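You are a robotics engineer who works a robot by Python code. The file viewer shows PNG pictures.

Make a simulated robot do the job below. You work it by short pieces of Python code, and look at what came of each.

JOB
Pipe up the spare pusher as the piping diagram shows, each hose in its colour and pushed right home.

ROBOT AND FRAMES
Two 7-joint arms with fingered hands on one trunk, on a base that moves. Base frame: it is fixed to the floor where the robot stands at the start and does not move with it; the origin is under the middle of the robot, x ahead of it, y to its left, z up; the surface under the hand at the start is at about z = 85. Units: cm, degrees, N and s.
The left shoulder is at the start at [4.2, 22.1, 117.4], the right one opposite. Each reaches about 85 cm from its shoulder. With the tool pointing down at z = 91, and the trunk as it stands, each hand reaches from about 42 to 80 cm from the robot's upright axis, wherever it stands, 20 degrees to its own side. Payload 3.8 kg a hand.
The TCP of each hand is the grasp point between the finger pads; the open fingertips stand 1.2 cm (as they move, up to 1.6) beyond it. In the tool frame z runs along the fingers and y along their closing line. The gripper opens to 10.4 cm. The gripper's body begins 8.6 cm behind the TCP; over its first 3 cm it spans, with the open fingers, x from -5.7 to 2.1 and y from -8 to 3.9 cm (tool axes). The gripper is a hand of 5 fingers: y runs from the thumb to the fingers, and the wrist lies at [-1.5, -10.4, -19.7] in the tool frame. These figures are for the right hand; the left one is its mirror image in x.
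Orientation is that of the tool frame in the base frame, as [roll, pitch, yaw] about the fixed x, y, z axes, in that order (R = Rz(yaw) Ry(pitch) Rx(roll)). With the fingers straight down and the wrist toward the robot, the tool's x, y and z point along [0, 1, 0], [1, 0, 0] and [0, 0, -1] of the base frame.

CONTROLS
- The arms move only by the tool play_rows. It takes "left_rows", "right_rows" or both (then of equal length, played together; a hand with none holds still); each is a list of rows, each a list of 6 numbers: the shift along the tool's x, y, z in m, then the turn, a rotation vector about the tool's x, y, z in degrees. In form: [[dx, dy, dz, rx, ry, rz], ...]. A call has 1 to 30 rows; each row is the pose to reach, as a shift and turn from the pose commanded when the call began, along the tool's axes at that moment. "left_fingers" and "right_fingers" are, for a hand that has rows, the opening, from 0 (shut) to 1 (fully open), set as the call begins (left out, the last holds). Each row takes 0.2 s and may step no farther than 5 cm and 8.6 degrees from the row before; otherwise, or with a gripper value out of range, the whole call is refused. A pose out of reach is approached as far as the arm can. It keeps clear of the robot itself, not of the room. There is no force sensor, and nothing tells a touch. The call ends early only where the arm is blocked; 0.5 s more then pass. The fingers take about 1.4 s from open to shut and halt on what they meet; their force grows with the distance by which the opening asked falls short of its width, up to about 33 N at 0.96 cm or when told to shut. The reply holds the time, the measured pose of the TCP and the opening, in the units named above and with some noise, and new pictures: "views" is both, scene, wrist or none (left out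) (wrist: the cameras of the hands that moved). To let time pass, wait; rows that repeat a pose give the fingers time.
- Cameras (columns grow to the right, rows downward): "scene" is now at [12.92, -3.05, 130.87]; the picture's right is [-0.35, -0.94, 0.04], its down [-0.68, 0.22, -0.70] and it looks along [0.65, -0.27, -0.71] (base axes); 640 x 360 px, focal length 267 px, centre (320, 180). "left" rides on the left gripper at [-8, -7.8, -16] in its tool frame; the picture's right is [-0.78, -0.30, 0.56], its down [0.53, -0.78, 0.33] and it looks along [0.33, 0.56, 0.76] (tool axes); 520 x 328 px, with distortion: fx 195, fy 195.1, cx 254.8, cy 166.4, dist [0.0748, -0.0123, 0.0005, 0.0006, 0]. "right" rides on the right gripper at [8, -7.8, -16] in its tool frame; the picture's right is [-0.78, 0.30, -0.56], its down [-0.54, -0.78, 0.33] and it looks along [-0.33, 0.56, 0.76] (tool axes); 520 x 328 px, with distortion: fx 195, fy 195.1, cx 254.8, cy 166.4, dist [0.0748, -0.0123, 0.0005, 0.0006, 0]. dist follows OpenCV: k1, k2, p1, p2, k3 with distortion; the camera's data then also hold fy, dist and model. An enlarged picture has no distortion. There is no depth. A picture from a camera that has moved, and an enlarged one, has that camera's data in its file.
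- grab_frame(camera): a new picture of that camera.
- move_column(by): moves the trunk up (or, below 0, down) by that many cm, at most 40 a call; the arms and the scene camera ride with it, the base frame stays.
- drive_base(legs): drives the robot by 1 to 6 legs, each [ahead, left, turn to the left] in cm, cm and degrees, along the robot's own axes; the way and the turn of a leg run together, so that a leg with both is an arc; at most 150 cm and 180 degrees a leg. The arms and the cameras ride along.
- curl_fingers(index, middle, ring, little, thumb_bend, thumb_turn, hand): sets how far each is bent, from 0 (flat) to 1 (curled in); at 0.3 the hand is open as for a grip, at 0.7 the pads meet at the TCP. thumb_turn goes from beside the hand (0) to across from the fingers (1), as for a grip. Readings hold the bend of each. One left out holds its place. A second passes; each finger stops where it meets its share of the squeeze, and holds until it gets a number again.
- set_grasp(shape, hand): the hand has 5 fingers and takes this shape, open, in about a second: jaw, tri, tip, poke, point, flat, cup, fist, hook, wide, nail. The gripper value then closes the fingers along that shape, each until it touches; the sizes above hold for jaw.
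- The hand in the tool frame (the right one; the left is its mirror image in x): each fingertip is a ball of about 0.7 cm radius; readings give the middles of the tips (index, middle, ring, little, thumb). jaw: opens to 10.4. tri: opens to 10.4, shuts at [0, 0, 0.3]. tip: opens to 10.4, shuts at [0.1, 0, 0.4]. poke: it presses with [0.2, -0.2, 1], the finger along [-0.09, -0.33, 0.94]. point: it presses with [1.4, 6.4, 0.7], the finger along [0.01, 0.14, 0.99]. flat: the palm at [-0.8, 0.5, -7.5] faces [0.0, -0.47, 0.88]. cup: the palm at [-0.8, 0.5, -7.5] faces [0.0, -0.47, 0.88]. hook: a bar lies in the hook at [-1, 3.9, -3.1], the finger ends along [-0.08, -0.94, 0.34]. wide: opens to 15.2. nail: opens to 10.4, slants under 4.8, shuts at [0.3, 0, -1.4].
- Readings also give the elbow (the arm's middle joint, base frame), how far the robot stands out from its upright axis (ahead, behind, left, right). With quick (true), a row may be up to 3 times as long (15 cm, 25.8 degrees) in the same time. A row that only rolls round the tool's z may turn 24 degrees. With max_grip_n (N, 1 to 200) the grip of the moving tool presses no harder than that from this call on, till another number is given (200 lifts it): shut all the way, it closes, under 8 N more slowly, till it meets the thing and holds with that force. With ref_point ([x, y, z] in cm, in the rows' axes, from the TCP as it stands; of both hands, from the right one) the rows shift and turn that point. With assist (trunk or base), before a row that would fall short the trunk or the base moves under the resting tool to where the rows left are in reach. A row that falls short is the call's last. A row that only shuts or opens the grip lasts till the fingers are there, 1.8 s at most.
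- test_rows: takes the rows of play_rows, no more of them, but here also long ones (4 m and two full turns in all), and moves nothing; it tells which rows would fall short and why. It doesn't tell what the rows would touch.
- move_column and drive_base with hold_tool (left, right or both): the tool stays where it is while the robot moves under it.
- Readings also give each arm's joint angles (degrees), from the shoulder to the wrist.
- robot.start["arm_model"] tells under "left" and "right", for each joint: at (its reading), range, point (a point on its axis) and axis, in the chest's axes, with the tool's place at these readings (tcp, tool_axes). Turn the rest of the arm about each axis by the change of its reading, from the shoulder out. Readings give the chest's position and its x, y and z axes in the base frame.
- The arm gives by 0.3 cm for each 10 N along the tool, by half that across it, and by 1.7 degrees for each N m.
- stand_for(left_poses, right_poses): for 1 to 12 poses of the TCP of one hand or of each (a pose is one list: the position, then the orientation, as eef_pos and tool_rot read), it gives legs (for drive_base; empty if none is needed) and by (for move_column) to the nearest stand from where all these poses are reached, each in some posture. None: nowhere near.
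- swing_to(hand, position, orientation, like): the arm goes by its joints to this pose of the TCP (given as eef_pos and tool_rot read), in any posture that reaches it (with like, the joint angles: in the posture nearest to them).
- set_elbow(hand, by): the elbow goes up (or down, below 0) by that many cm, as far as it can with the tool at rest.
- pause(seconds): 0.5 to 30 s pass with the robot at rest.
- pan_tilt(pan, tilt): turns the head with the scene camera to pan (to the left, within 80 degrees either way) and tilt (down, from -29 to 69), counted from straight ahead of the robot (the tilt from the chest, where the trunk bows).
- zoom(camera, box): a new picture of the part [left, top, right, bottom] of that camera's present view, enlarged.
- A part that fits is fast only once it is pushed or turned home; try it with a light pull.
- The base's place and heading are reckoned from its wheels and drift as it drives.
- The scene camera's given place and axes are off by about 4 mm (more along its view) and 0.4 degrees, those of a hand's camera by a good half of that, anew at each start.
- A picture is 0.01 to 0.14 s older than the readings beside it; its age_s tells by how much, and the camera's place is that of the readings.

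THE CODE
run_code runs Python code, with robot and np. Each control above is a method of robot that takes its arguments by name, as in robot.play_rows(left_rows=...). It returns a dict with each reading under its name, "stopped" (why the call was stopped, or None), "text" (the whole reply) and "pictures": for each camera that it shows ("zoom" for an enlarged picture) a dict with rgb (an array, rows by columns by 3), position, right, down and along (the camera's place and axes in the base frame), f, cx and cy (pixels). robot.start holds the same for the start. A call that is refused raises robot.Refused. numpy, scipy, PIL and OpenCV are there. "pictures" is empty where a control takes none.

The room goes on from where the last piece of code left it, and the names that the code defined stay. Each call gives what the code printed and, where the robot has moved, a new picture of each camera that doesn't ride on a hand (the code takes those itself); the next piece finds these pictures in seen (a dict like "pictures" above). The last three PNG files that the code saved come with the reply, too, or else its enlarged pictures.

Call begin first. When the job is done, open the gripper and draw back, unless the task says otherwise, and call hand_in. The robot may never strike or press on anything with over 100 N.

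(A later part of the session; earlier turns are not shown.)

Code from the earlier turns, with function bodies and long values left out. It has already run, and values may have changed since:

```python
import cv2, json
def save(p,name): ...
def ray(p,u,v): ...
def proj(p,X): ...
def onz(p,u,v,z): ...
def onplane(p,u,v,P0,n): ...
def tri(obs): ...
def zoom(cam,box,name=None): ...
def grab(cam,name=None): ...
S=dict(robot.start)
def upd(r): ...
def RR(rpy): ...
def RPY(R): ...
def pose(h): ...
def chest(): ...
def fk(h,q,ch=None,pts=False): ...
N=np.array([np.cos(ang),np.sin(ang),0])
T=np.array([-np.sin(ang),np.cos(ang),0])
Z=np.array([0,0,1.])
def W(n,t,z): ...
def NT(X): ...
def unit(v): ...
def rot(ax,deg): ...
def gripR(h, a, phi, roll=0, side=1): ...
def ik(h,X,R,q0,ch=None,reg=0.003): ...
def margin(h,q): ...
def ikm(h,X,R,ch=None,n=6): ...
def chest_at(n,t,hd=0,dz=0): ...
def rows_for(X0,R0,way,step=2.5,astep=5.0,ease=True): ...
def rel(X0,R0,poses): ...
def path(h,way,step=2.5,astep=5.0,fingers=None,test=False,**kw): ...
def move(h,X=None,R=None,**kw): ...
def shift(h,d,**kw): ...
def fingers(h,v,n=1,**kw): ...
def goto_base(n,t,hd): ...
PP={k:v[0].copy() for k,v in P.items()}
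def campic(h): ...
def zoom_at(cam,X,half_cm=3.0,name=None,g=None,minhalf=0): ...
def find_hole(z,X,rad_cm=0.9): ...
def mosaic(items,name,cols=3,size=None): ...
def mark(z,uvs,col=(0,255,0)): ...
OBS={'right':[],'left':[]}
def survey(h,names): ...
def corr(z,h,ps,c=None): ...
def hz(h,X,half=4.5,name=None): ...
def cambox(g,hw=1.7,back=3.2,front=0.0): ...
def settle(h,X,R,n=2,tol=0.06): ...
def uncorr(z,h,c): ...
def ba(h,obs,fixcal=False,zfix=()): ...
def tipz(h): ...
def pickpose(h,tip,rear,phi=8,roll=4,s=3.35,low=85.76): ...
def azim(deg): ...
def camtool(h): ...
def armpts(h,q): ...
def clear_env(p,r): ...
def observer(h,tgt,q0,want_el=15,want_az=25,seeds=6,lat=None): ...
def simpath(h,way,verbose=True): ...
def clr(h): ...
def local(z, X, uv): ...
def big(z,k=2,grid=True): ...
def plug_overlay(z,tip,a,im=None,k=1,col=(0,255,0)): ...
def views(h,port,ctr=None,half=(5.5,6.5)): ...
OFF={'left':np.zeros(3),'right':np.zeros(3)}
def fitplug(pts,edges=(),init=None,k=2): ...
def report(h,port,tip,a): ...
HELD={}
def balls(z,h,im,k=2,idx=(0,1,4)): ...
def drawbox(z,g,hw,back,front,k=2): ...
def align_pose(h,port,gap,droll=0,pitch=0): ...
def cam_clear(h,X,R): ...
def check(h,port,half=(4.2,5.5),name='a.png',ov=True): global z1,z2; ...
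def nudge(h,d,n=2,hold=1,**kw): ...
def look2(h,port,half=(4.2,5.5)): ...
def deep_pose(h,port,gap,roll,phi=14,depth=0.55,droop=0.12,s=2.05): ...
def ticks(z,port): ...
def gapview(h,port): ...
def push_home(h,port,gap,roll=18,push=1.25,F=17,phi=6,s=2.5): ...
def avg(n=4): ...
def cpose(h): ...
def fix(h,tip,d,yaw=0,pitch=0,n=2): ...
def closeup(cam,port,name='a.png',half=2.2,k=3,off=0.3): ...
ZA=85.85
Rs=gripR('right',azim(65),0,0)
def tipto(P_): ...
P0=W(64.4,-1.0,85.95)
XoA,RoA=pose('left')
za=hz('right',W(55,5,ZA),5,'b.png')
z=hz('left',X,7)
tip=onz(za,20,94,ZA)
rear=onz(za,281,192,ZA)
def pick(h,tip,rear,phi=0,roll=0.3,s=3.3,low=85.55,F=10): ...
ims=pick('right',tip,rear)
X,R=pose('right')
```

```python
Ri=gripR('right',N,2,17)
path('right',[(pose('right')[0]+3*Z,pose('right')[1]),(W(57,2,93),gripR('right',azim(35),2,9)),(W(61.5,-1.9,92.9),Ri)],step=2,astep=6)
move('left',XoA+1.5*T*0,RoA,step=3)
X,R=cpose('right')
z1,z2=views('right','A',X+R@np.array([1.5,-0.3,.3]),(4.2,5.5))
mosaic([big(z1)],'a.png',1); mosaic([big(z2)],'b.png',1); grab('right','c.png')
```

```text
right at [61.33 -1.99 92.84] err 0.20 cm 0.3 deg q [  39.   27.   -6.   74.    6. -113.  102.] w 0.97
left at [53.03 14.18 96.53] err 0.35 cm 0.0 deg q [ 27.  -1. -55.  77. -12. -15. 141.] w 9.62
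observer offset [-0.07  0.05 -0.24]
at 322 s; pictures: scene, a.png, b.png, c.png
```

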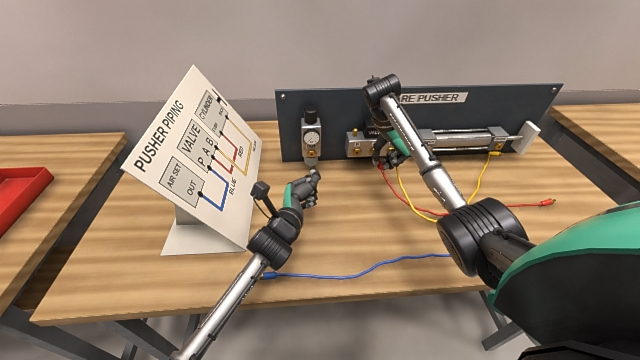

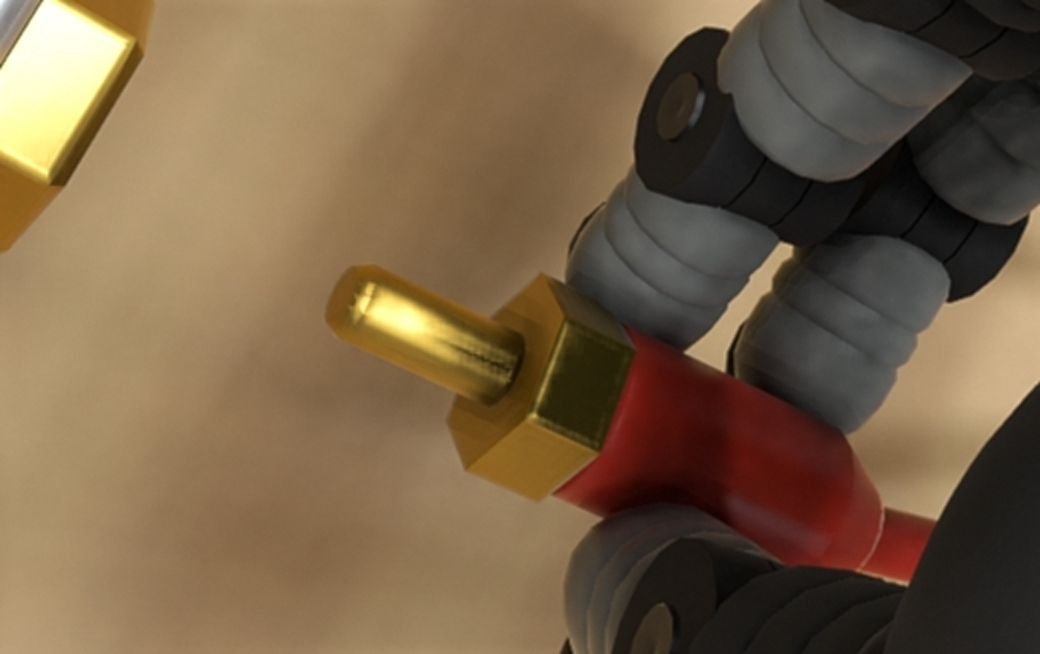

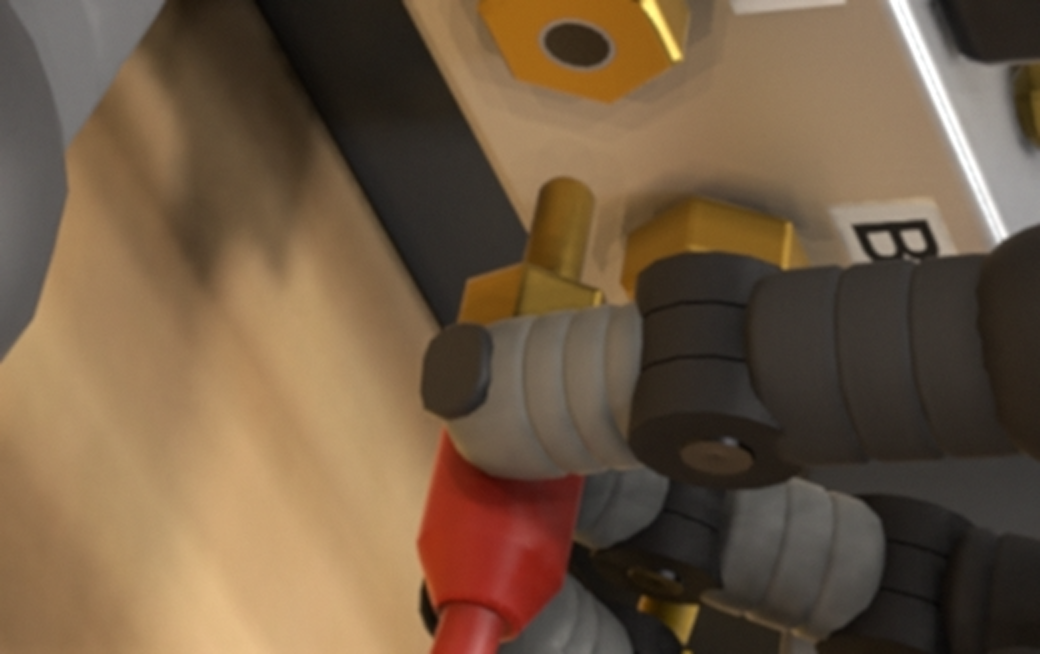

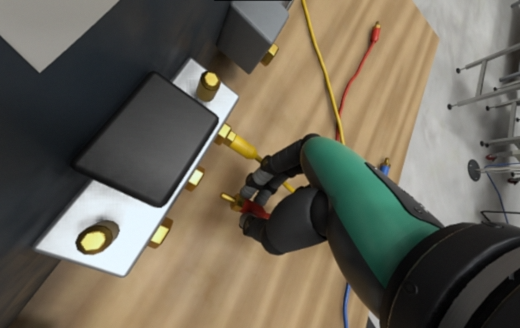

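```python
z1c,e=local(z1,PP['A']+1.0*Z,(101/2,118/2)); print('own',NT(e))
z2c,e=local(z2,PP['A'],(578/2,44/2)); print('side',NT(e))
tip,a=fitplug([(z1c,(346,300),0),(z1c,(490,367),1.45),(z2c,(566,196),0),(z2c,(474,622),5.1)],[(z1c,(710,366),.74),(z1c,(830,426),.74),(z1c,(580,507),.74),(z2c,(432,480),.74),(z2c,(578,510),.74)],init=(X+R@np.array([3.3,0,.6]),N))
S['right_eef_pos']=X; S['right_tool_rot']=RPY(R)
report('right','A',tip,a)
mosaic([plug_overlay(z1c,tip,a,k=2),plug_overlay(z2c,tip,a,k=2)],'a.png',2,0.7)
```

```text
own [-0.06 -0.12  0.02]
side [-0.01 -0.   -0.01]
res max 0.059
tip-port (n,t,z) [-2.32  0.17  0.27] yaw 4.4 pitch 3.9 | in tool [ 3.04 -0.51  0.36] [ 1.   -0.09 -0.01]
at 322 s; pictures: a.png
```

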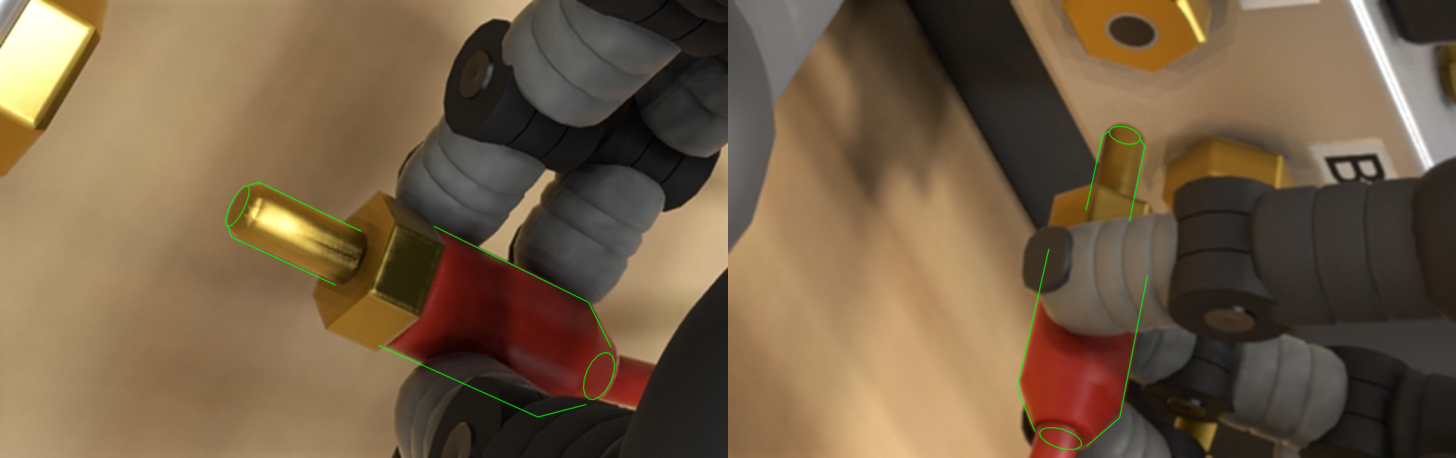

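```python
fix('right',tip,W(0.8,-0.17,-0.27),yaw=-3.5,pitch=-1.5)
nudge('right',1.05*N,4,hold=0)
def check2(h,port,ref=None,half=(3.8,4.6)):
    global z1,z2,zref,X,R
    o='left' if h=='right' else 'right'
    X,R=cpose(h); S[h+'_eef_pos']=X; S[h+'_tool_rot']=RPY(R)
    ctr=PP[port]-2.0*N
    z1=hz(h,ctr,half[0]); z2=hz(o,ctr,half[1]); z2['position']=z2['position']+OFF[o]
    def br(im): return np.clip((im/255.)**0.8*265,0,255).astype(np.uint8)
    mosaic([br(ticks(z1,port))],'a.png',1); mosaic([br(ticks(z2,port))],'b.png',1)
    if ref:
        zref=hz(h,PP[ref]+Z,2.5); im=br(big(zref))
        for d in(-.575,0,.575):
            p=proj(zref,PP[ref]+Z+d*T)*2; cv2.drawMarker(im,(int(p[0]),int(p[1])),(255,0,0),cv2.MARKER_CROSS,8,1)
        mosaic([im],'c.png',1); print('ref px',proj(zref,PP[ref]+Z)*2)
    report(h,port,X+R@HELD[h][0],R@HELD[h][1])
check2('right','A','P')
```

```text
wanted [ 0.78  0.02 -0.19] got [ 0.58 -0.04 -0.1 ]
nudged [ 1.05 -0.    0.  ] moved [1.19 0.08 0.01] w 1.05 [0.78, 0.92, 0.43] [-0.89, 1.06, 0.39] [0.02, -1.51, 0.32]
ref px [521.43 377.52]
tip-port (n,t,z) [-0.58  0.04  0.05] yaw 1.2 pitch 2.7 | in tool [ 3.04 -0.51  0.36] [ 1.   -0.09 -0.01]
at 324 s; pictures: scene, a.png, b.png, c.png
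```

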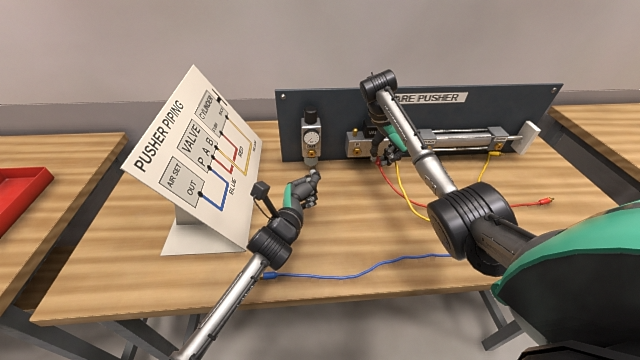

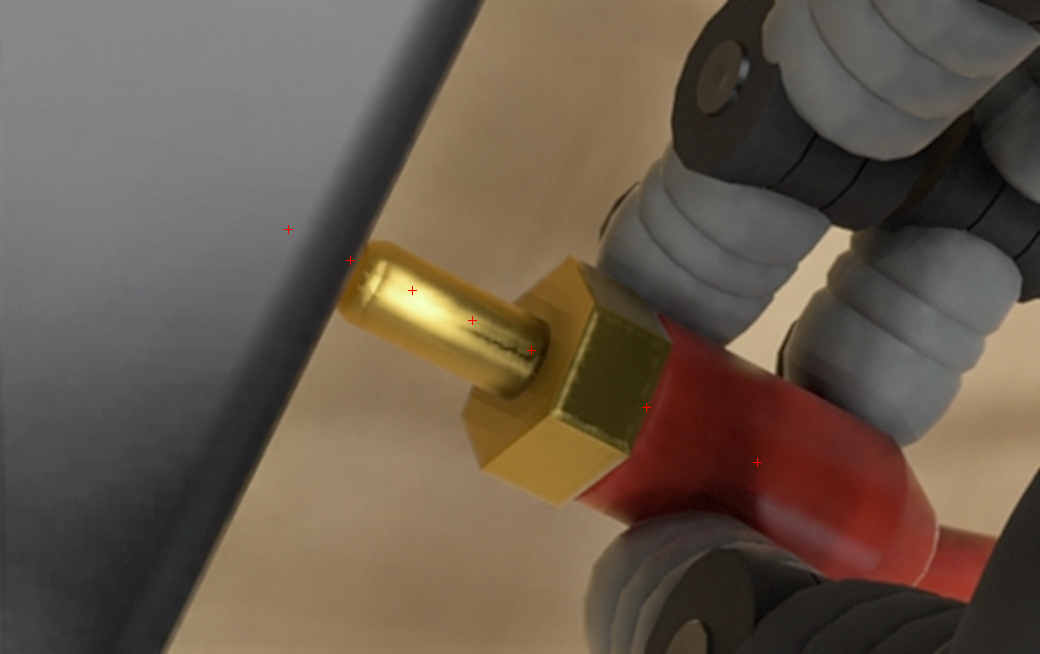

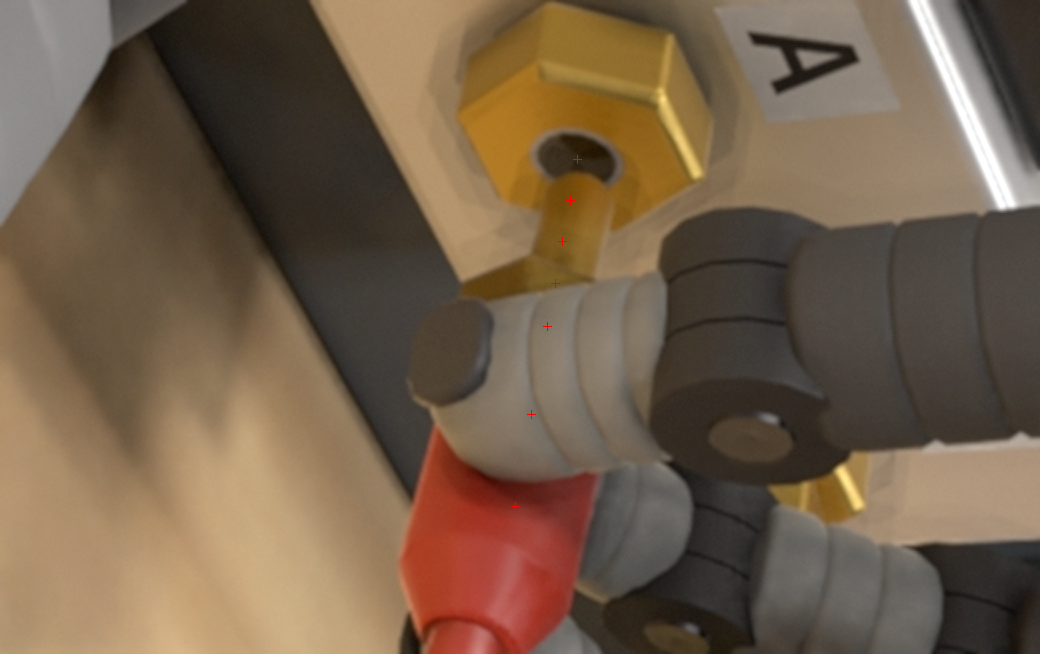

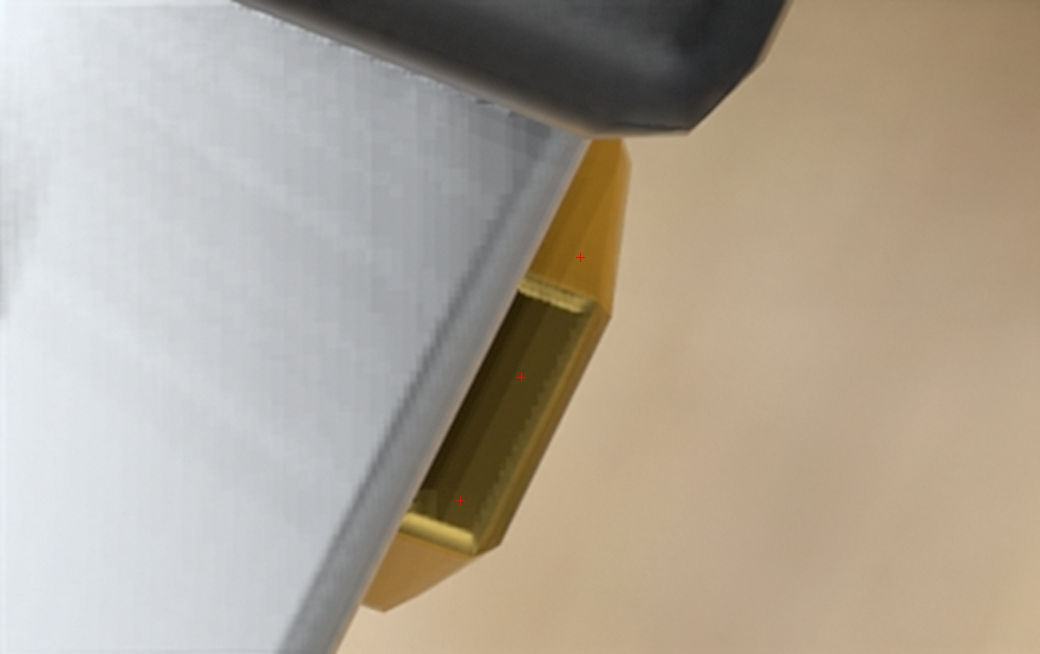

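```python
for k,t_ in(('P',3.59),('A',-1.41),('B',-6.41)): PP[k]=W(67.05,t_,92.48)
_,e=local(zref,PP['P']+Z,(547/2,430/2)); z1c=dict(z1); z1c['position']=z1['position']+e; print('own',NT(e))
z2c,e=local(z2,PP['A'],(577/2,158/2)); print('side',NT(e))
tip,a=fitplug([(z1c,(360,278),0),(z1c,(513,357),1.45),(z2c,(578,193),0),(z2c,(464,645),5.1)],[(z1c,(750,361),.74),(z1c,(880,429),.74),(z1c,(600,511),.74),(z2c,(420,480),.74),(z2c,(592,505),.74)],init=(X+R@np.array([3.3,0,.6]),N))
report('right','A',tip,a)
```

```text
own [ 0.12 -0.13 -0.06]
side [-0.01  0.01 -0.03]
res max 0.08
tip-port (n,t,z) [-0.4  -0.05  0.07] yaw -0.2 pitch 3.4 | in tool [ 3.24 -0.44  0.35] [ 1.   -0.07 -0.03]
at 324 s; pictures: none, as the robot has not moved
```

```python
def cu(cam,port,half=2.2,off=0.3):
    g=grab(cam); z=zoom_at(cam,PP[port]-off*N,half,g=g,minhalf=0)
    return np.clip((z['rgb']/255.)**0.7*275,0,255).astype(np.uint8)
ims=[]
nudge('right',0.25*N+0.07*T-0.07*Z,2,hold=0); ims.append(cu('left','A'))
nudge('right',0.25*N+0.02*T,2,hold=0); ims.append(cu('left','A'))
mosaic(ims,'a.png',2,1.3)
```

```text
nudged [ 0.25  0.07 -0.07] moved [ 0.37  0.05 -0.11] w 1.05 [0.78, 0.92, 0.43] [-0.89, 1.06, 0.39] [0.02, -1.51, 0.32]
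nudged [0.25 0.02 0.  ] moved [ 0.11 -0.03  0.  ] w 1.04 [0.78, 0.92, 0.43] [-0.89, 1.06, 0.39] [0.02, -1.51, 0.32]
at 326 s; pictures: scene, a.png
```

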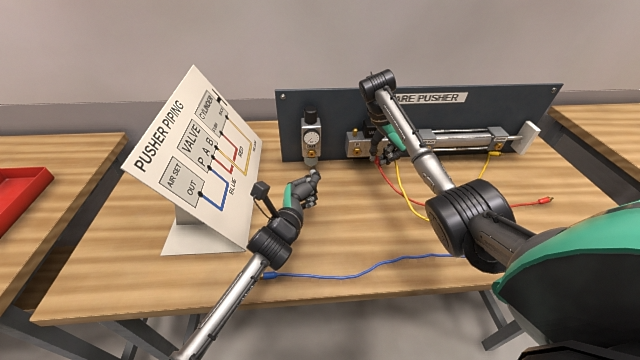

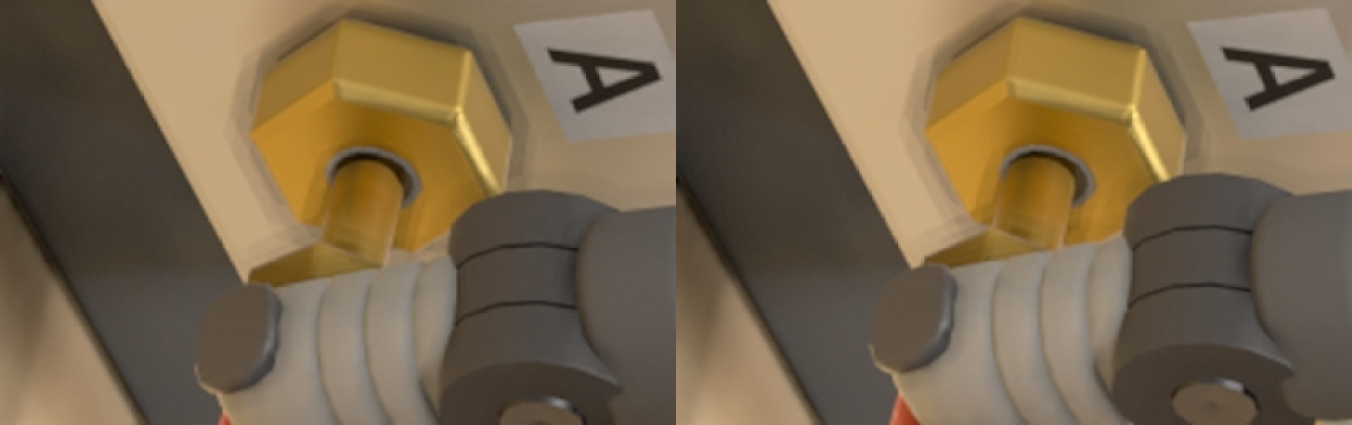

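```python
ims=[]
X0=cpose('right')[0]
nudge('right',0.3*N+0.06*Z,2,hold=0); ims.append(cu('left','A')); d=NT(cpose('right')[0]-X0); print(d)
if d[0]>0.15:
    nudge('right',0.45*N,3,hold=0); ims.append(cu('left','A')); print(NT(cpose('right')[0]-X0), NT(cpose('right')[0]))
ims+=[z['rgb'] for z in look2('right','A')]
mosaic(ims,'a.png',2,1.3)
```

```text
nudged [ 0.3  -0.    0.06] moved [0.32 0.1  0.07] w 0.98 [0.78, 0.92, 0.43] [-0.79, 1.0, 0.34] [-0.01, -1.61, 0.3]
[ 0.22 -0.07  0.07]
nudged [ 0.45 -0.    0.  ] moved [ 0.2  -0.22 -0.13] w 0.97 [0.78, 0.92, 0.43] [-0.81, 1.16, 0.43] [-0.1, -1.64, 0.32]
[ 0.6  -0.14  0.01] [64.5  -1.91 92.7 ]
at 327 s; pictures: scene, a.png
```

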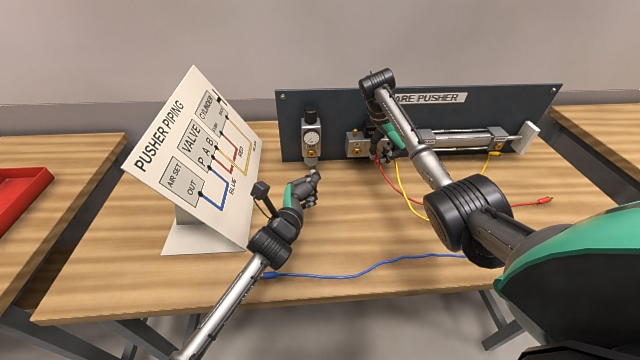

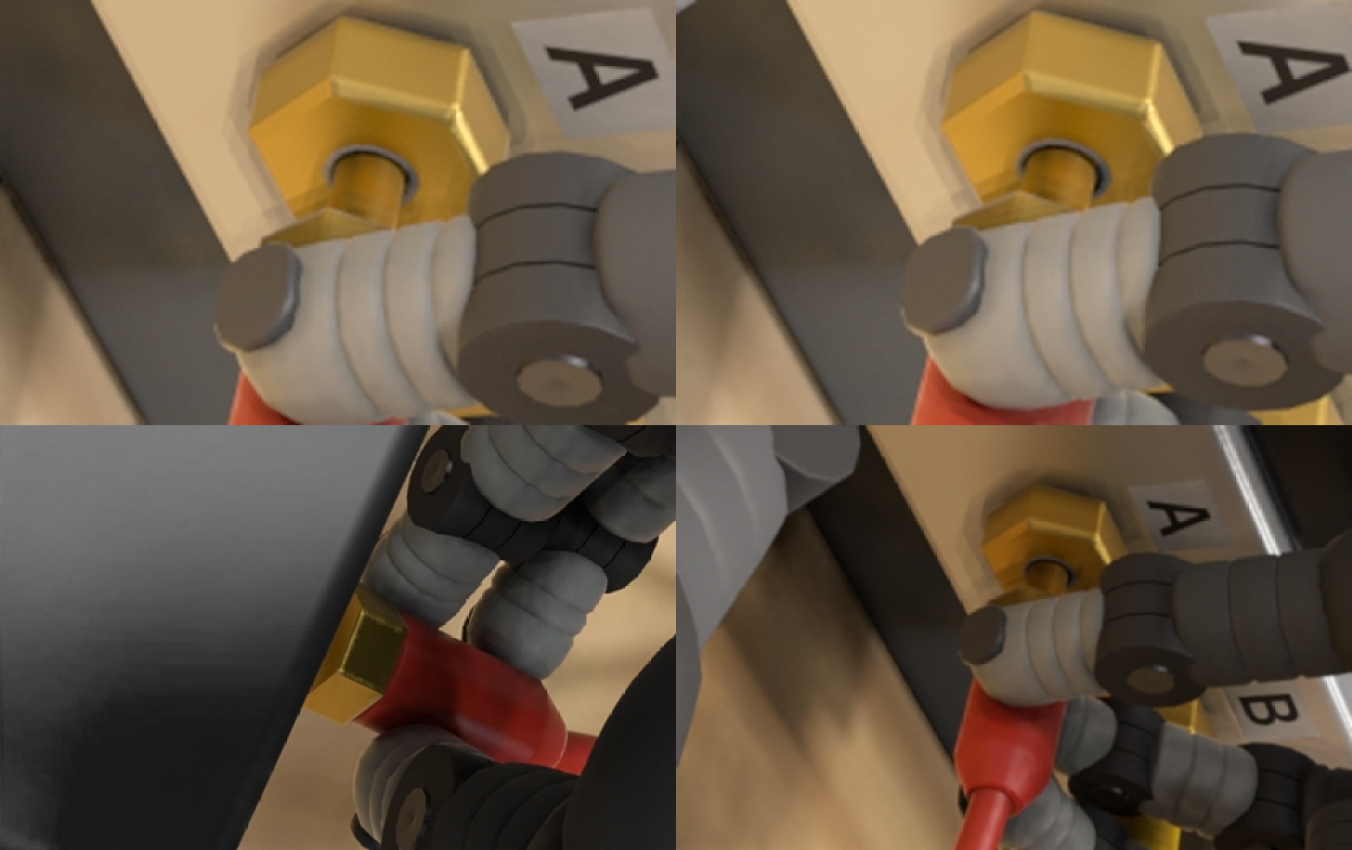

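```python
X,R=cpose('right'); print(cam_clear('right',X+0.9*N,R))
X0=X; ims=[]
nudge('right',0.6*N+0.03*T,3,hold=0,max_grip_n=18,right_fingers=0.0); print(NT(cpose('right')[0]-X0),S['chest position']); ims.append(look2('right','A')[1])
nudge('right',0.45*N,2,hold=0); print(NT(cpose('right')[0]-X0),S['chest position']); ims.append(look2('right','A')[1])
C=grab('right')['position']; ims.append(hz('left',C-2*Z,9)); ims.append(look2('right','A')[0])
mosaic(ims,'a.png',2,1.3)
```

```text
cam max n 75.8 min z 109.7
nudged [0.6  0.03 0.  ] moved [0.54 0.07 0.07] w 0.8 [0.78, 0.9, 0.4] [-0.82, 0.95, 0.38] [-0.11, -1.46, 0.31]
[ 0.48 -0.05 -0.03] [1.43, 19.77, 125.75]
nudged [ 0.45 -0.    0.  ] moved [0.17 0.03 0.17] w 0.87 [0.78, 0.9, 0.4] [-0.9, 1.03, 0.37] [-0.31, -1.48, 0.2]
[ 0.74 -0.1   0.07] [1.39, 19.85, 125.83]
at 329 s; pictures: scene, a.png
```

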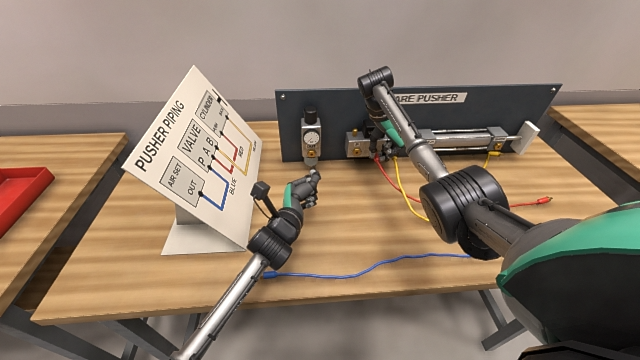

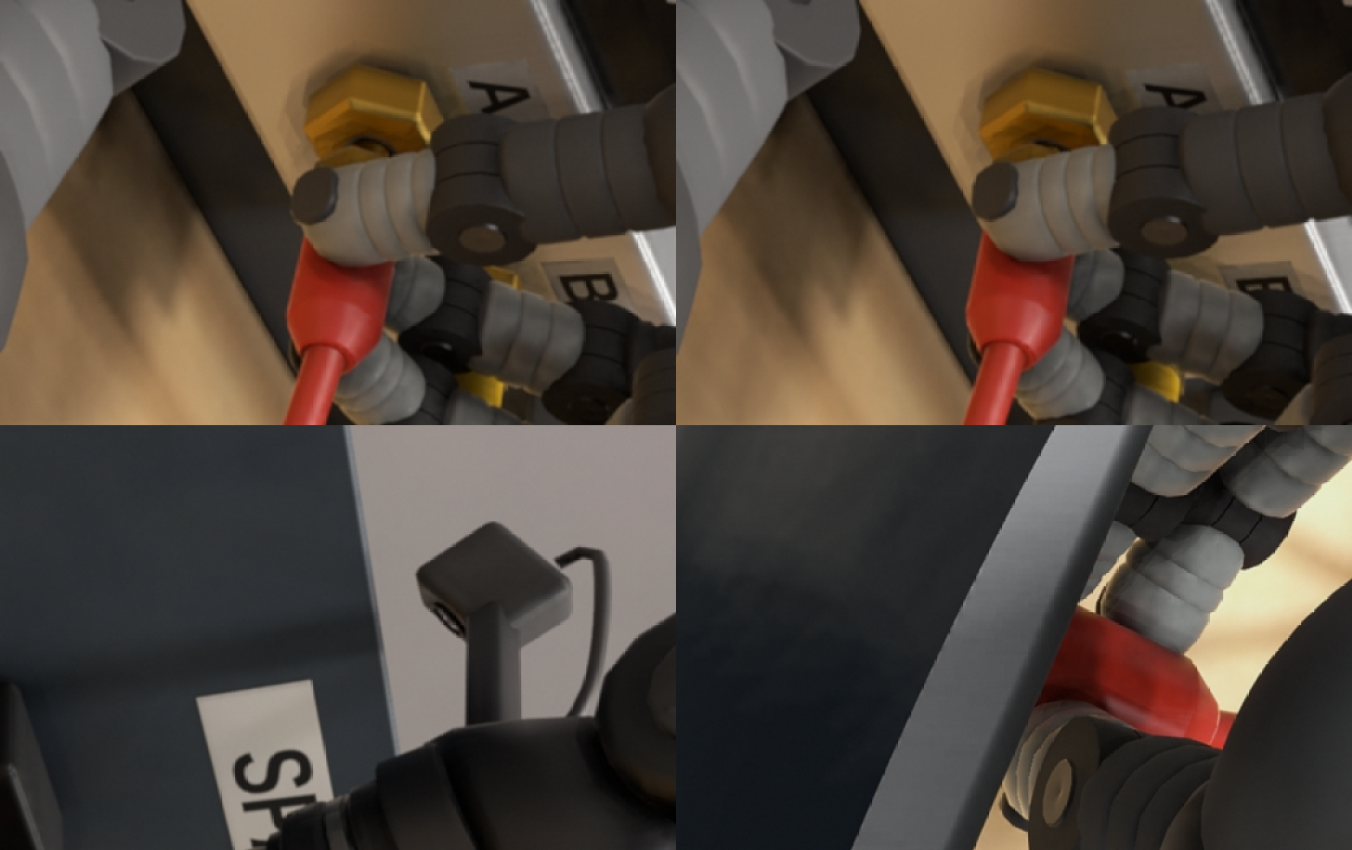

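```python
nudge('right',0.25*N,2,hold=0); print(NT(cpose('right')[0]-X0),S['chest position'])
nudge('right',-0.6*N,2,hold=0); print(NT(cpose('right')[0]-X0),S['chest position'])
fingers('right',0.22,n=1)
move('right',W(63.3,-1.5,93.6),gripR('right',N,14,15),step=0.6,astep=3)
g1=gapview('right','A'); mosaic([g1,look2('right','A')[1]],'a.png',2,1.3)
```

```text
nudged [0.25 0.   0.  ] moved [ 0.33 -0.06 -0.17] w 0.84 [0.78, 0.9, 0.4] [-0.9, 1.03, 0.37] [-0.24, -1.46, 0.3]
[1.1  0.11 0.02] [1.43, 19.83, 125.83]
nudged [-0.6  0.  -0. ] moved [-0.01  0.11  0.08] w 0.85 [0.78, 0.9, 0.4] [-0.9, 1.03, 0.37] [-0.08, -1.48, 0.27]
[0.89 0.08 0.04] [1.55, 19.86, 125.78]
w 2.32 [[0.86, 1.94, 0.43], [-0.84, 1.67, 0.3], [-2.48, -0.72, -5.67], [-3.7, -0.74, -6.45], [0.09, -2.03, 0.26]]
right at [63.25 -1.78 93.4 ] err 0.35 cm 0.3 deg q [  34.   28.   -7.   81.    3. -107.  110.] w 2.35
at 334 s; pictures: scene, a.png
```

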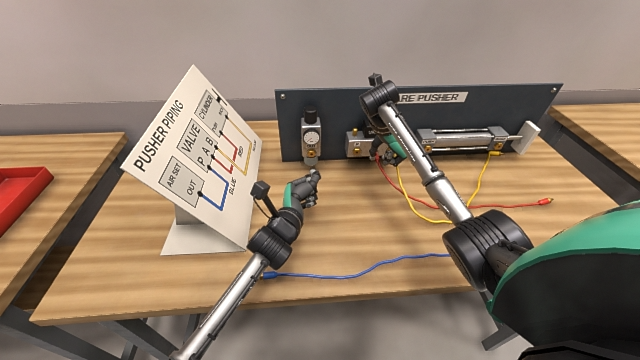

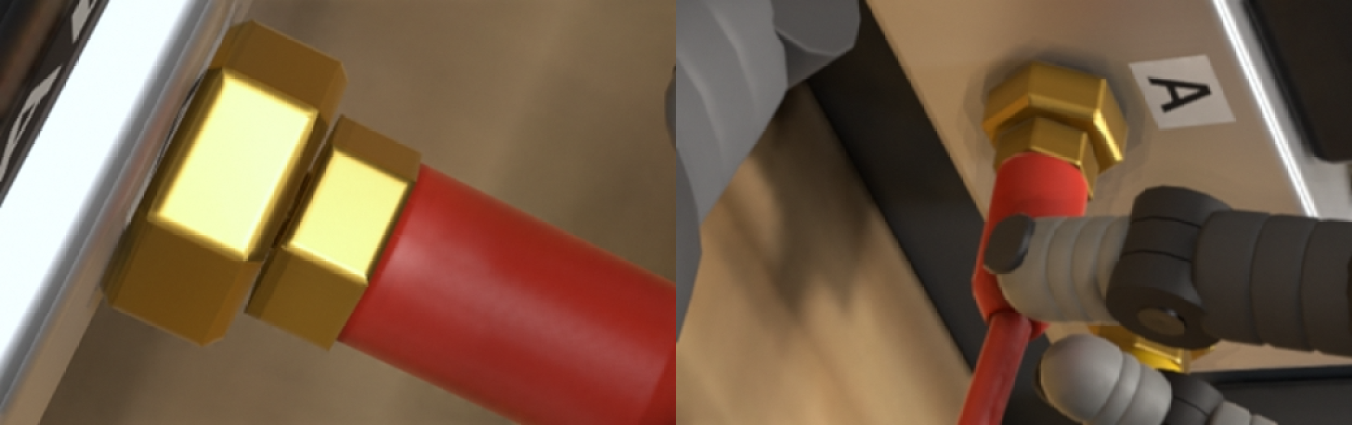

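```python
def finish(h,port,gap,roll=15,push=1.15,pull=0.45):
    Xd,d=push_home(h,port,gap,roll=roll,push=push)
    ims=look2(h,port)
    nudge(h,-(push-d[0]+pull)*N,3,hold=0); print('  pull: from start',NT(pose(h)[0]-Xd))
    nudge(h,pull*0.7*N,1,hold=0)
    fingers(h,0.22,n=1)
    sx=1 if h=='right' else -1
    move(h,PP[port]+W(-3.75,-0.1*sx,1.1),gripR(h,N,14,roll*sx),step=0.6,astep=3)
    return ims,gapview(h,port)
ims,g2=finish('right','A',0.06)
mosaic(ims+[g1,g2],'a.png',2,1.3)
```

```text
[64.46 -1.63 92.71] cam max n 74.1 min z 110.2
right at [64.46 -1.8  92.74] err 0.18 cm 0.4 deg q [  43.   27.   -9.   68.    4. -107.  104.] w 2.28
settled [64.25 -1.66 92.71] [-0.21 -0.04 -0.  ] 0.62
w 0.79 [[0.92, 1.08, 0.5], [-0.94, 0.61, 0.28], [-2.46, -0.62, -5.78], [-3.58, -0.79, -6.4], [0.0, -1.54, 0.17]]
closed [-0.13  0.05 -0.01]
nudged [ 1.15 -0.    0.  ] moved [ 0.16 -0.3   0.13] w 0.18 [0.74, 0.91, 0.65] [-0.99, 0.5, 0.41] [-0.16, -1.46, 0.26]
  from start [ 0.03 -0.25  0.12] deficit 1.12
nudged [-1.57 -0.   -0.  ] moved [-0.23  0.03 -0.05] w 0.01 [0.93, 0.93, 0.64] [-0.59, 0.4, 0.39] [0.06, -1.47, 0.29]
  pull: from start [-0.2  -0.22  0.07]
nudged [0.32 0.   0.  ] moved [ 0.01 -0.04  0.01] w 0.01 [0.93, 0.93, 0.64] [-0.59, 0.4, 0.39] [0.06, -1.47, 0.29]
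w 2.37 [[0.76, 1.95, 0.39], [-0.86, 1.84, 0.48], [-2.45, -0.73, -5.68], [-3.69, -0.84, -6.27], [0.05, -1.98, 0.4]]
right at [63.37 -1.51 93.51] err 0.10 cm 0.3 deg q [  35.   27.   -7.   81.    2. -107.  109.] w 2.37
at 343 s; pictures: scene, a.png
```

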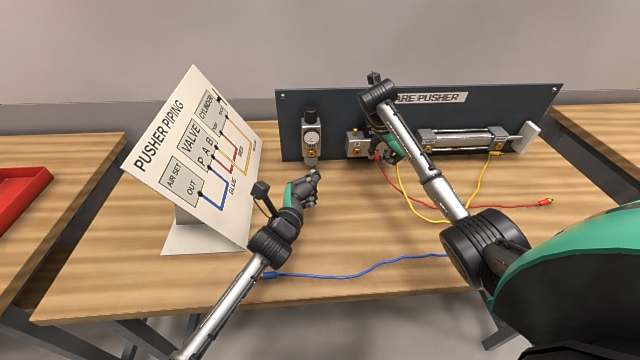

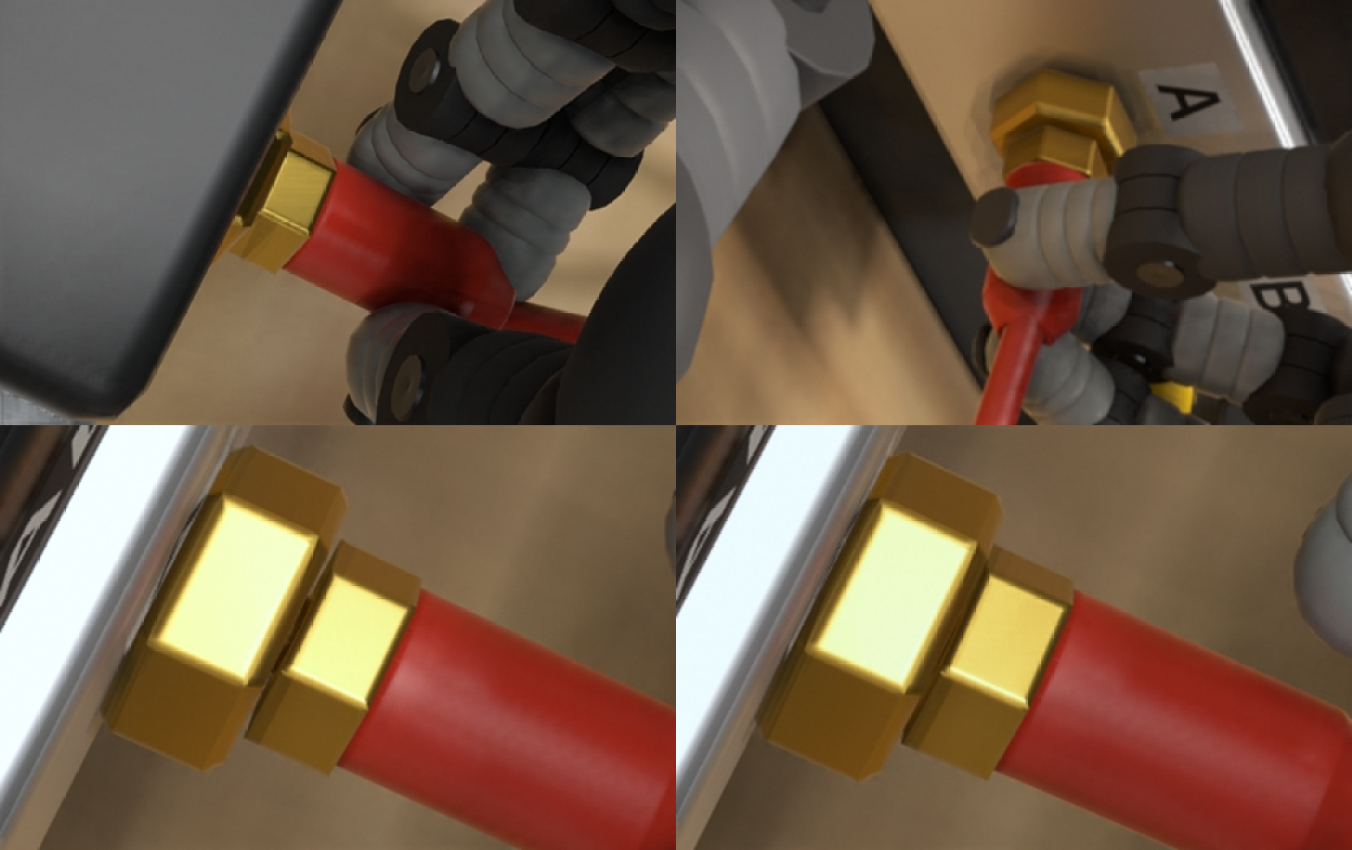

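```python
fingers('right',0.27)
X,R=pose('right')
move('left',W(36,27,103),step=3)
path('right',[(X-2*N+5*Z,R),(W(52,2,101),gripR('right',azim(45),5,5))],step=2,astep=6)
c0,C0=chest(); b0=np.array(S['robot x, y, heading'])
crel=rot(Z,-b0[2])@(c0-np.array([b0[0],b0[1],0])); Crel=rot(Z,-b0[2])@C0
Ssave=dict(S)
for tb,hd,nb in((36,20,-1),(38,10,0),(30,20,-1)):
    ch=chest_at(nb,tb,hd); S['chest position']=ch[0]; S['chest axes']=ch[1].T
    q,e=ik('right',PP['OUT']-2.3*N+0.4*Z,gripR('right',N,1,17),np.array([44,30,-10,66,8,-108,102.])); print('STAND',tb,hd,'right q',q.round(0),round(e,2))
    qp,e=ik('right',W(35.2,27.3,86),gripR('right',T,0),np.array([0,30,-20,130,0,-80,50.])); print('  pick',qp.round(0),round(e,2))
    S['right_joint angles']=q
    observer('left',PP['OUT'],np.array([30,0,-50,75,0,-15,130.]),want_el=20,want_az=40,seeds=6)
    S.update(Ssave)
```

```text
w 2.74 [[0.93, 2.1, 0.45], [-0.87, 2.14, 0.34], [-2.45, -0.73, -5.68], [-3.6, -0.92, -6.21], [0.04, -2.26, 0.29]]
left at [ 35.79  26.92 103.11] err 0.25 cm 0.1 deg q [  7.  38. -48. 129.  -4. -25. 143.] w 9.62
right at [ 51.75   2.1  100.96] err 0.27 cm 0.4 deg q [  24.   53.  -17.  119.   27. -111.   89.] w 2.74
STAND 36 20 right q [  47.   25.  -13.   63.    7. -110.  103.] 0.0
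  pick [-21.  35. -21. 139. -11. -81.  58.] 0.0
0.58 [ 45. -11. -73.  65.  63. -33. 160.] tcp [48.11 14.23 94.72] dist 27 u 0.95 v -0.21 el 23 az 50 clear 3.8 6.0 z [ 0.51 -0.85  0.11] y [-0.07 -0.17 -0.98]
0.58 [ 45. -11. -73.  65.  63. -33. 160.] tcp [48.11 14.23 94.72] dist 27 u 0.95 v -0.21 el 23 az 50 clear 3.8 6.0 z [ 0.51 -0.85  0.11] y [-0.07 -0.17 -0.98]
0.58 [ 43. -11. -73.  65.  58. -30. 160.] tcp [48.61 14.35 94.93] dist 27 u 0.85 v -0.25 el 23 az 50 clear 3.8 6.3 z [ 0.52 -0.84  0.15] y [ 0.01 -0.17 -0.98]
STAND 38 10 right q [  56.   15.  -19.   51.    5. -105.  101.] 0.0
  pick [-13.  34. -27. 136.  -8. -80.  52.] 0.0
0.48 [ 31. -11. -54.  71.  43. -40. 160.] tcp [49.21 13.89 94.74] dist 26 u 0.90 v -0.20 el 22 az 50 clear 3.8 6.0 z [ 0.53 -0.84  0.13] y [-0.07 -0.19 -0.98]
0.48 [ 31. -11. -54.  71.  43. -40. 160.] tcp [49.21 13.89 94.75] dist 26 u 0.90 v -0.20 el 22 az 50 clear 3.8 6.0 z [ 0.53 -0.84  0.13] y [-0.07 -0.19 -0.98]
1.86 [ 69.  35. -94. 116. -71. -17.  34.] tcp [ 44.43  30.13 111.66] dist 43 u 0.95 v -0.20 el 19 az 50 clear 3.9 5.9 z [ 0.89 -0.41  0.2 ] y [-0.4  -0.91 -0.11]
STAND 30 20 right q [  51.   19.  -16.   59.    5. -110.  108.] 0.0
  pick [-10.  27. -32. 133. -17. -88.  59.] 0.0
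0.43 [ 34. -11. -52.  70.  54. -52. 152.] tcp [49.28 14.36 94.38] dist 26 u 0.95 v -0.09 el 23 az 48 clear 3.8 5.9 z [ 0.53 -0.84  0.05] y [-0.17 -0.16 -0.97]
0.66 [ 28.  -8. -56.  76.  45. -37. 152.] tcp [49.4  14.56 95.09] dist 28 u 0.71 v -0.23 el 23 az 52 clear 3.8 5.9 z [ 0.59 -0.79  0.19] y [ 0.08 -0.17 -0.98]
1.47 [ 11.   8. -54.  97.  14. -16. 151.] tcp [44.12 23.34 97.06] dist 41 u 0.25 v -0.21 el 20 az 53 clear 3.8 9.5 z [ 0.57 -0.73  0.38] y [ 0.58  0.02 -0.81]
at 348 s; pictures: scene
```

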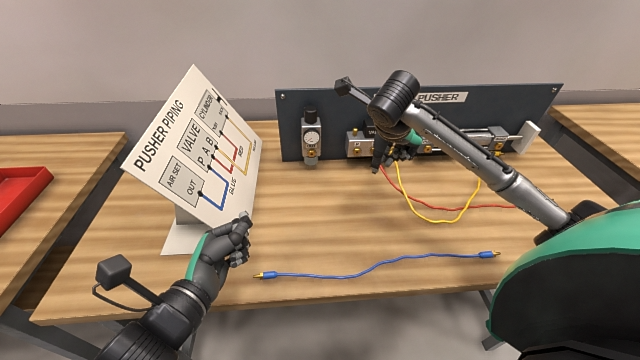

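```python
print(path('left',[(W(27,36,116),pose('left')[1])],test=True)[:200])
move('left',W(27,36,116),step=3); print(NT(S['left_elbow']))
move('right',W(50,0,104),gripR('right',azim(50),5,5),step=2)
goto_base(-2,34,13)
upd(robot.pan_tilt(pan=-22,tilt=46))
print(NT(pose('left')[0]),NT(pose('right')[0]),clr('left'),clr('right'))
```

```text
left hand would fall short: row 5, 6, 7, 8 (row 5: joint 4 at its end (1 is at the shoulder); short by 2.6 cm and 0.0 degrees; the last pose is in reach with the trunk moved by 10.0 cm; with assist th
left at [ 31.57  31.71 109.36] err 9.13 cm 0.1 deg q [  4.  55. -38. 144.   4. -27. 149.] w 9.62
[-12.89  64.03 107.46]
right at [ 49.96  -0.04 104.01] err 0.05 cm 0.6 deg q [  21.   65.  -13.  125.   40. -107.   90.] w 2.74
base [-1.98 32.89  0.  ] 12.6
[ 33.06  40.75 109.35] [ 47.32   6.9  103.98] [ 5.   8.5 14.8 19.3 21.  34.1 30.4 27.4 35.7 41.6] [14.7 16.3 21.1 19.8 25.5 28.8 30.9 30.4 24.2 33.5]
at 354 s; pictures: scene
```

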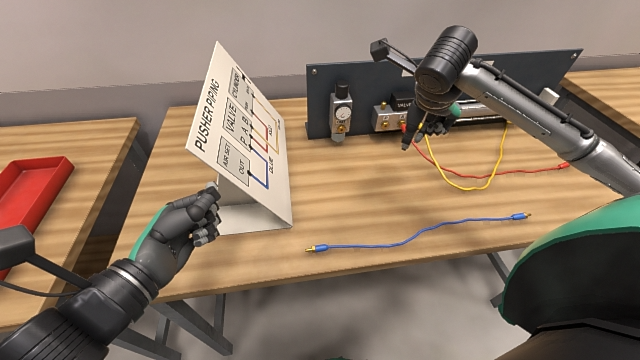

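```python
Rl=rot(Z,35)@pose('left')[1]
move('left',W(32,58,120),Rl,step=3); print(NT(S['left_elbow']),clr('left'))
OBS['right_old']=OBS['right']; OBS['right']=[]
outs=[]
upd(robot.set_elbow(hand='right',by=-8)); print(S['right_joint angles'])
move('right',W(52,6,99),gripR('right',azim(60),15,0),step=3); g,o=survey('right',['OUT','P']); outs+=o
move('right',W(52,17,98),gripR('right',azim(45),20,5),step=3); g,o=survey('right',['OUT','P']); outs+=o
move('right',W(46,22,96),gripR('right',azim(75),5,0),step=3); g,o=survey('right',['OUT','P']); outs+=o
mosaic(outs,'a.png',3,0.7)
c,Xs=ba('right',OBS['right'],fixcal=True)
for k,v in Xs.items(): print(k,NT(v),NT(v-PP[k]))
print(NT(S['right_elbow']))
```

```text
left at [ 33.    41.13 109.45] err 19.92 cm 34.6 deg q [  3.  55. -37. 144.   3. -27. 149.] w 9.62
[ -7.36  78.22 107.55] [ 4.8  8.4 14.8 19.3 21.1 34.1 30.4 27.3 35.7 41.5]
[17.4, 51.1, -4.1, 124.8, 27.8, -114.3, 79.4]
right at [52.23  6.22 98.99] err 0.32 cm 0.2 deg q [  0.  51.   6. 120.  30. -82.  65.] w 2.74
right at [51.98 16.69 97.91] err 0.32 cm 0.3 deg q [ 16.  37. -13. 120.  12. -97.  86.] w 2.74
right at [46.18 22.13 95.88] err 0.25 cm 0.2 deg q [ 17.  42. -27. 127.  14. -95.  68.] w 2.74
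cal [0. 0. 0. 0. 0. 0.] res [0.07 0.07 0.16 0.15 0.07 0.08]
OUT [66.89 16.49 92.75] [-0.28 -0.13  0.4 ]
P [66.92  3.65 92.69] [-0.13  0.06  0.21]
[ 17.33  -3.7  104.9 ]
at 360 s; pictures: scene, a.png
```

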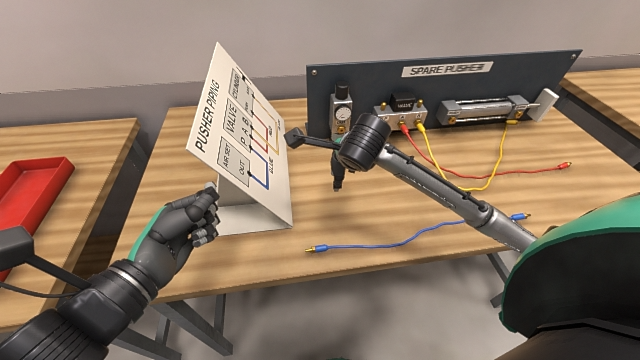

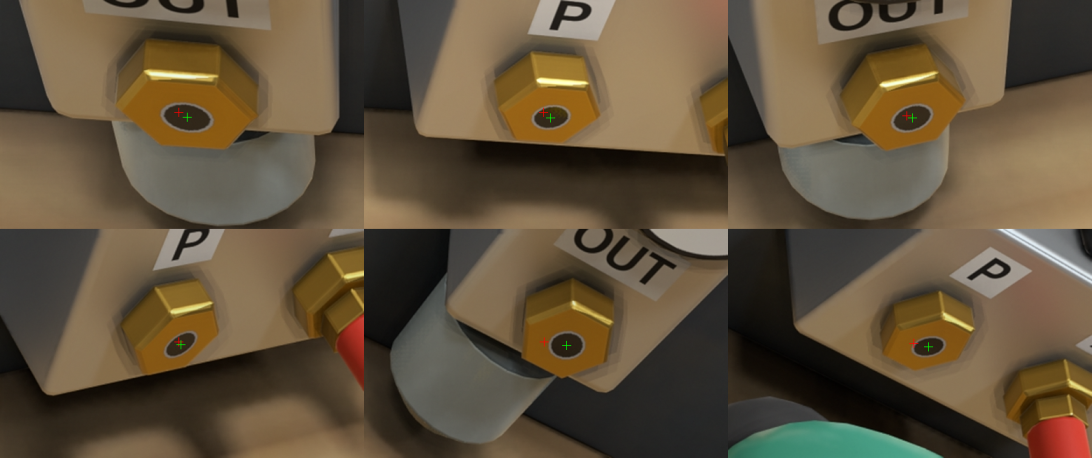

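```python
PP['OUT']=W(67.1,16.5,92.45); PP['P']=W(67.1,3.55,92.46)
print(path('left',[(W(34,57,112),pose('left')[1])],test=True)[:100])
move('left',W(34,57,112),step=3); print(NT(S['left_elbow']),clr('left'))
print(path('right',[(W(36,26,95),gripR('right',T,0)),(W(35.2,27.3,86.2),gripR('right',T,0))],test=True)[:400])
move('right',W(37,24,94),gripR('right',T,0),step=2.5)
za=hz('right',W(35.3,28.2,ZA),4.5,'a.png'); print(NT(S['right_elbow']))
```

```text
every row is in reach
left fingertips at the last pose, as now bent (base frame): [[47.1, 51.3, 112.
left at [ 34.26  56.9  112.17] err 0.33 cm 0.0 deg q [-62.  82.  41. 136.  23.   4. 156.] w 9.62
[-12.26  83.49 122.81] [ 9.8 15.1 22.5 28.6 25.3 44.  37.6 31.6 48.6 48.5]
every row is in reach
right fingertips at the last pose, as now bent (base frame): [[43.2, 17.3, 86.0], [42.7, 15.5, 86.0], [39.6, 14.7, 92.0], [39.1, 13.7, 92.6], [38.8, 17.6, 86.1]]
right at [36.78 23.96 94.23] err 0.32 cm 0.4 deg q [  8.  48. -33. 142.  10. -94.  64.] w 2.74
[ 14.01  -6.67 105.39]
at 363 s; pictures: scene, a.png
```

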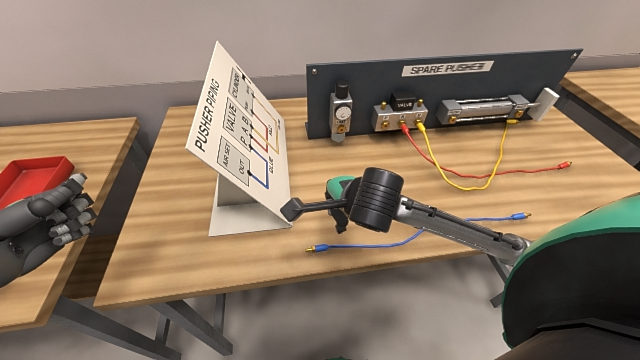

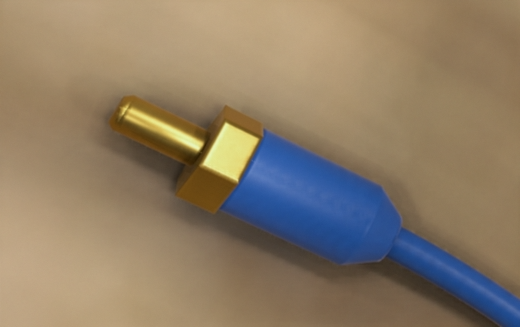

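```python
upd(robot.set_elbow(hand='left',by=-18)); print(NT(S['left_elbow']),S['left_joint angles'])
tip=onz(za,118,112,ZA); rear=onz(za,393,241,ZA); print(NT(tip),NT(rear),np.linalg.norm(tip-rear))
ims=pick('right',tip,rear,s=3.45)
mosaic(ims,'a.png',2,1.2)
```

```text
[-12.18  83.56 122.6 ] [-58.6, 81.2, 37.3, 135.5, 13.4, 4.1, 165.3]
[35.19 30.67 85.85] [35.33 25.58 85.85] 5.096211519688128
tip heights [85.57 85.55 85.69]
right at [35.06 27.42 88.72] err 0.30 cm 0.1 deg q [  7.  43. -43. 135.  -1. -89.  66.] w 2.74
right at [35.39 27.2  86.79] err 0.11 cm 0.2 deg q [  5.  43. -44. 133.  -2. -86.  67.] w 2.74
settled [35.32 27.21 86.87] [ 0.04 -0.01  0.11] 0.17
nudged [ 0.   0.  -0.8] moved [ 0.06 -0.03 -0.64] w 2.77 [0.93, 2.1, 0.45] [-0.87, 2.14, 0.34] [0.04, -2.26, 0.29]
[ 0.1  -0.04  0.27] [85.8  85.9  85.92] elbow [ 12.38  -4.75 103.25]
w 0.8 [[0.76, 0.95, 0.44], [-0.89, 0.95, 0.47], [-2.42, -0.66, -5.87], [-3.64, -0.69, -6.52], [-0.1, -1.39, 0.31]]
[0.01 0.11 0.27] [85.8  85.76 85.91]
at 369 s; pictures: scene, a.png
```

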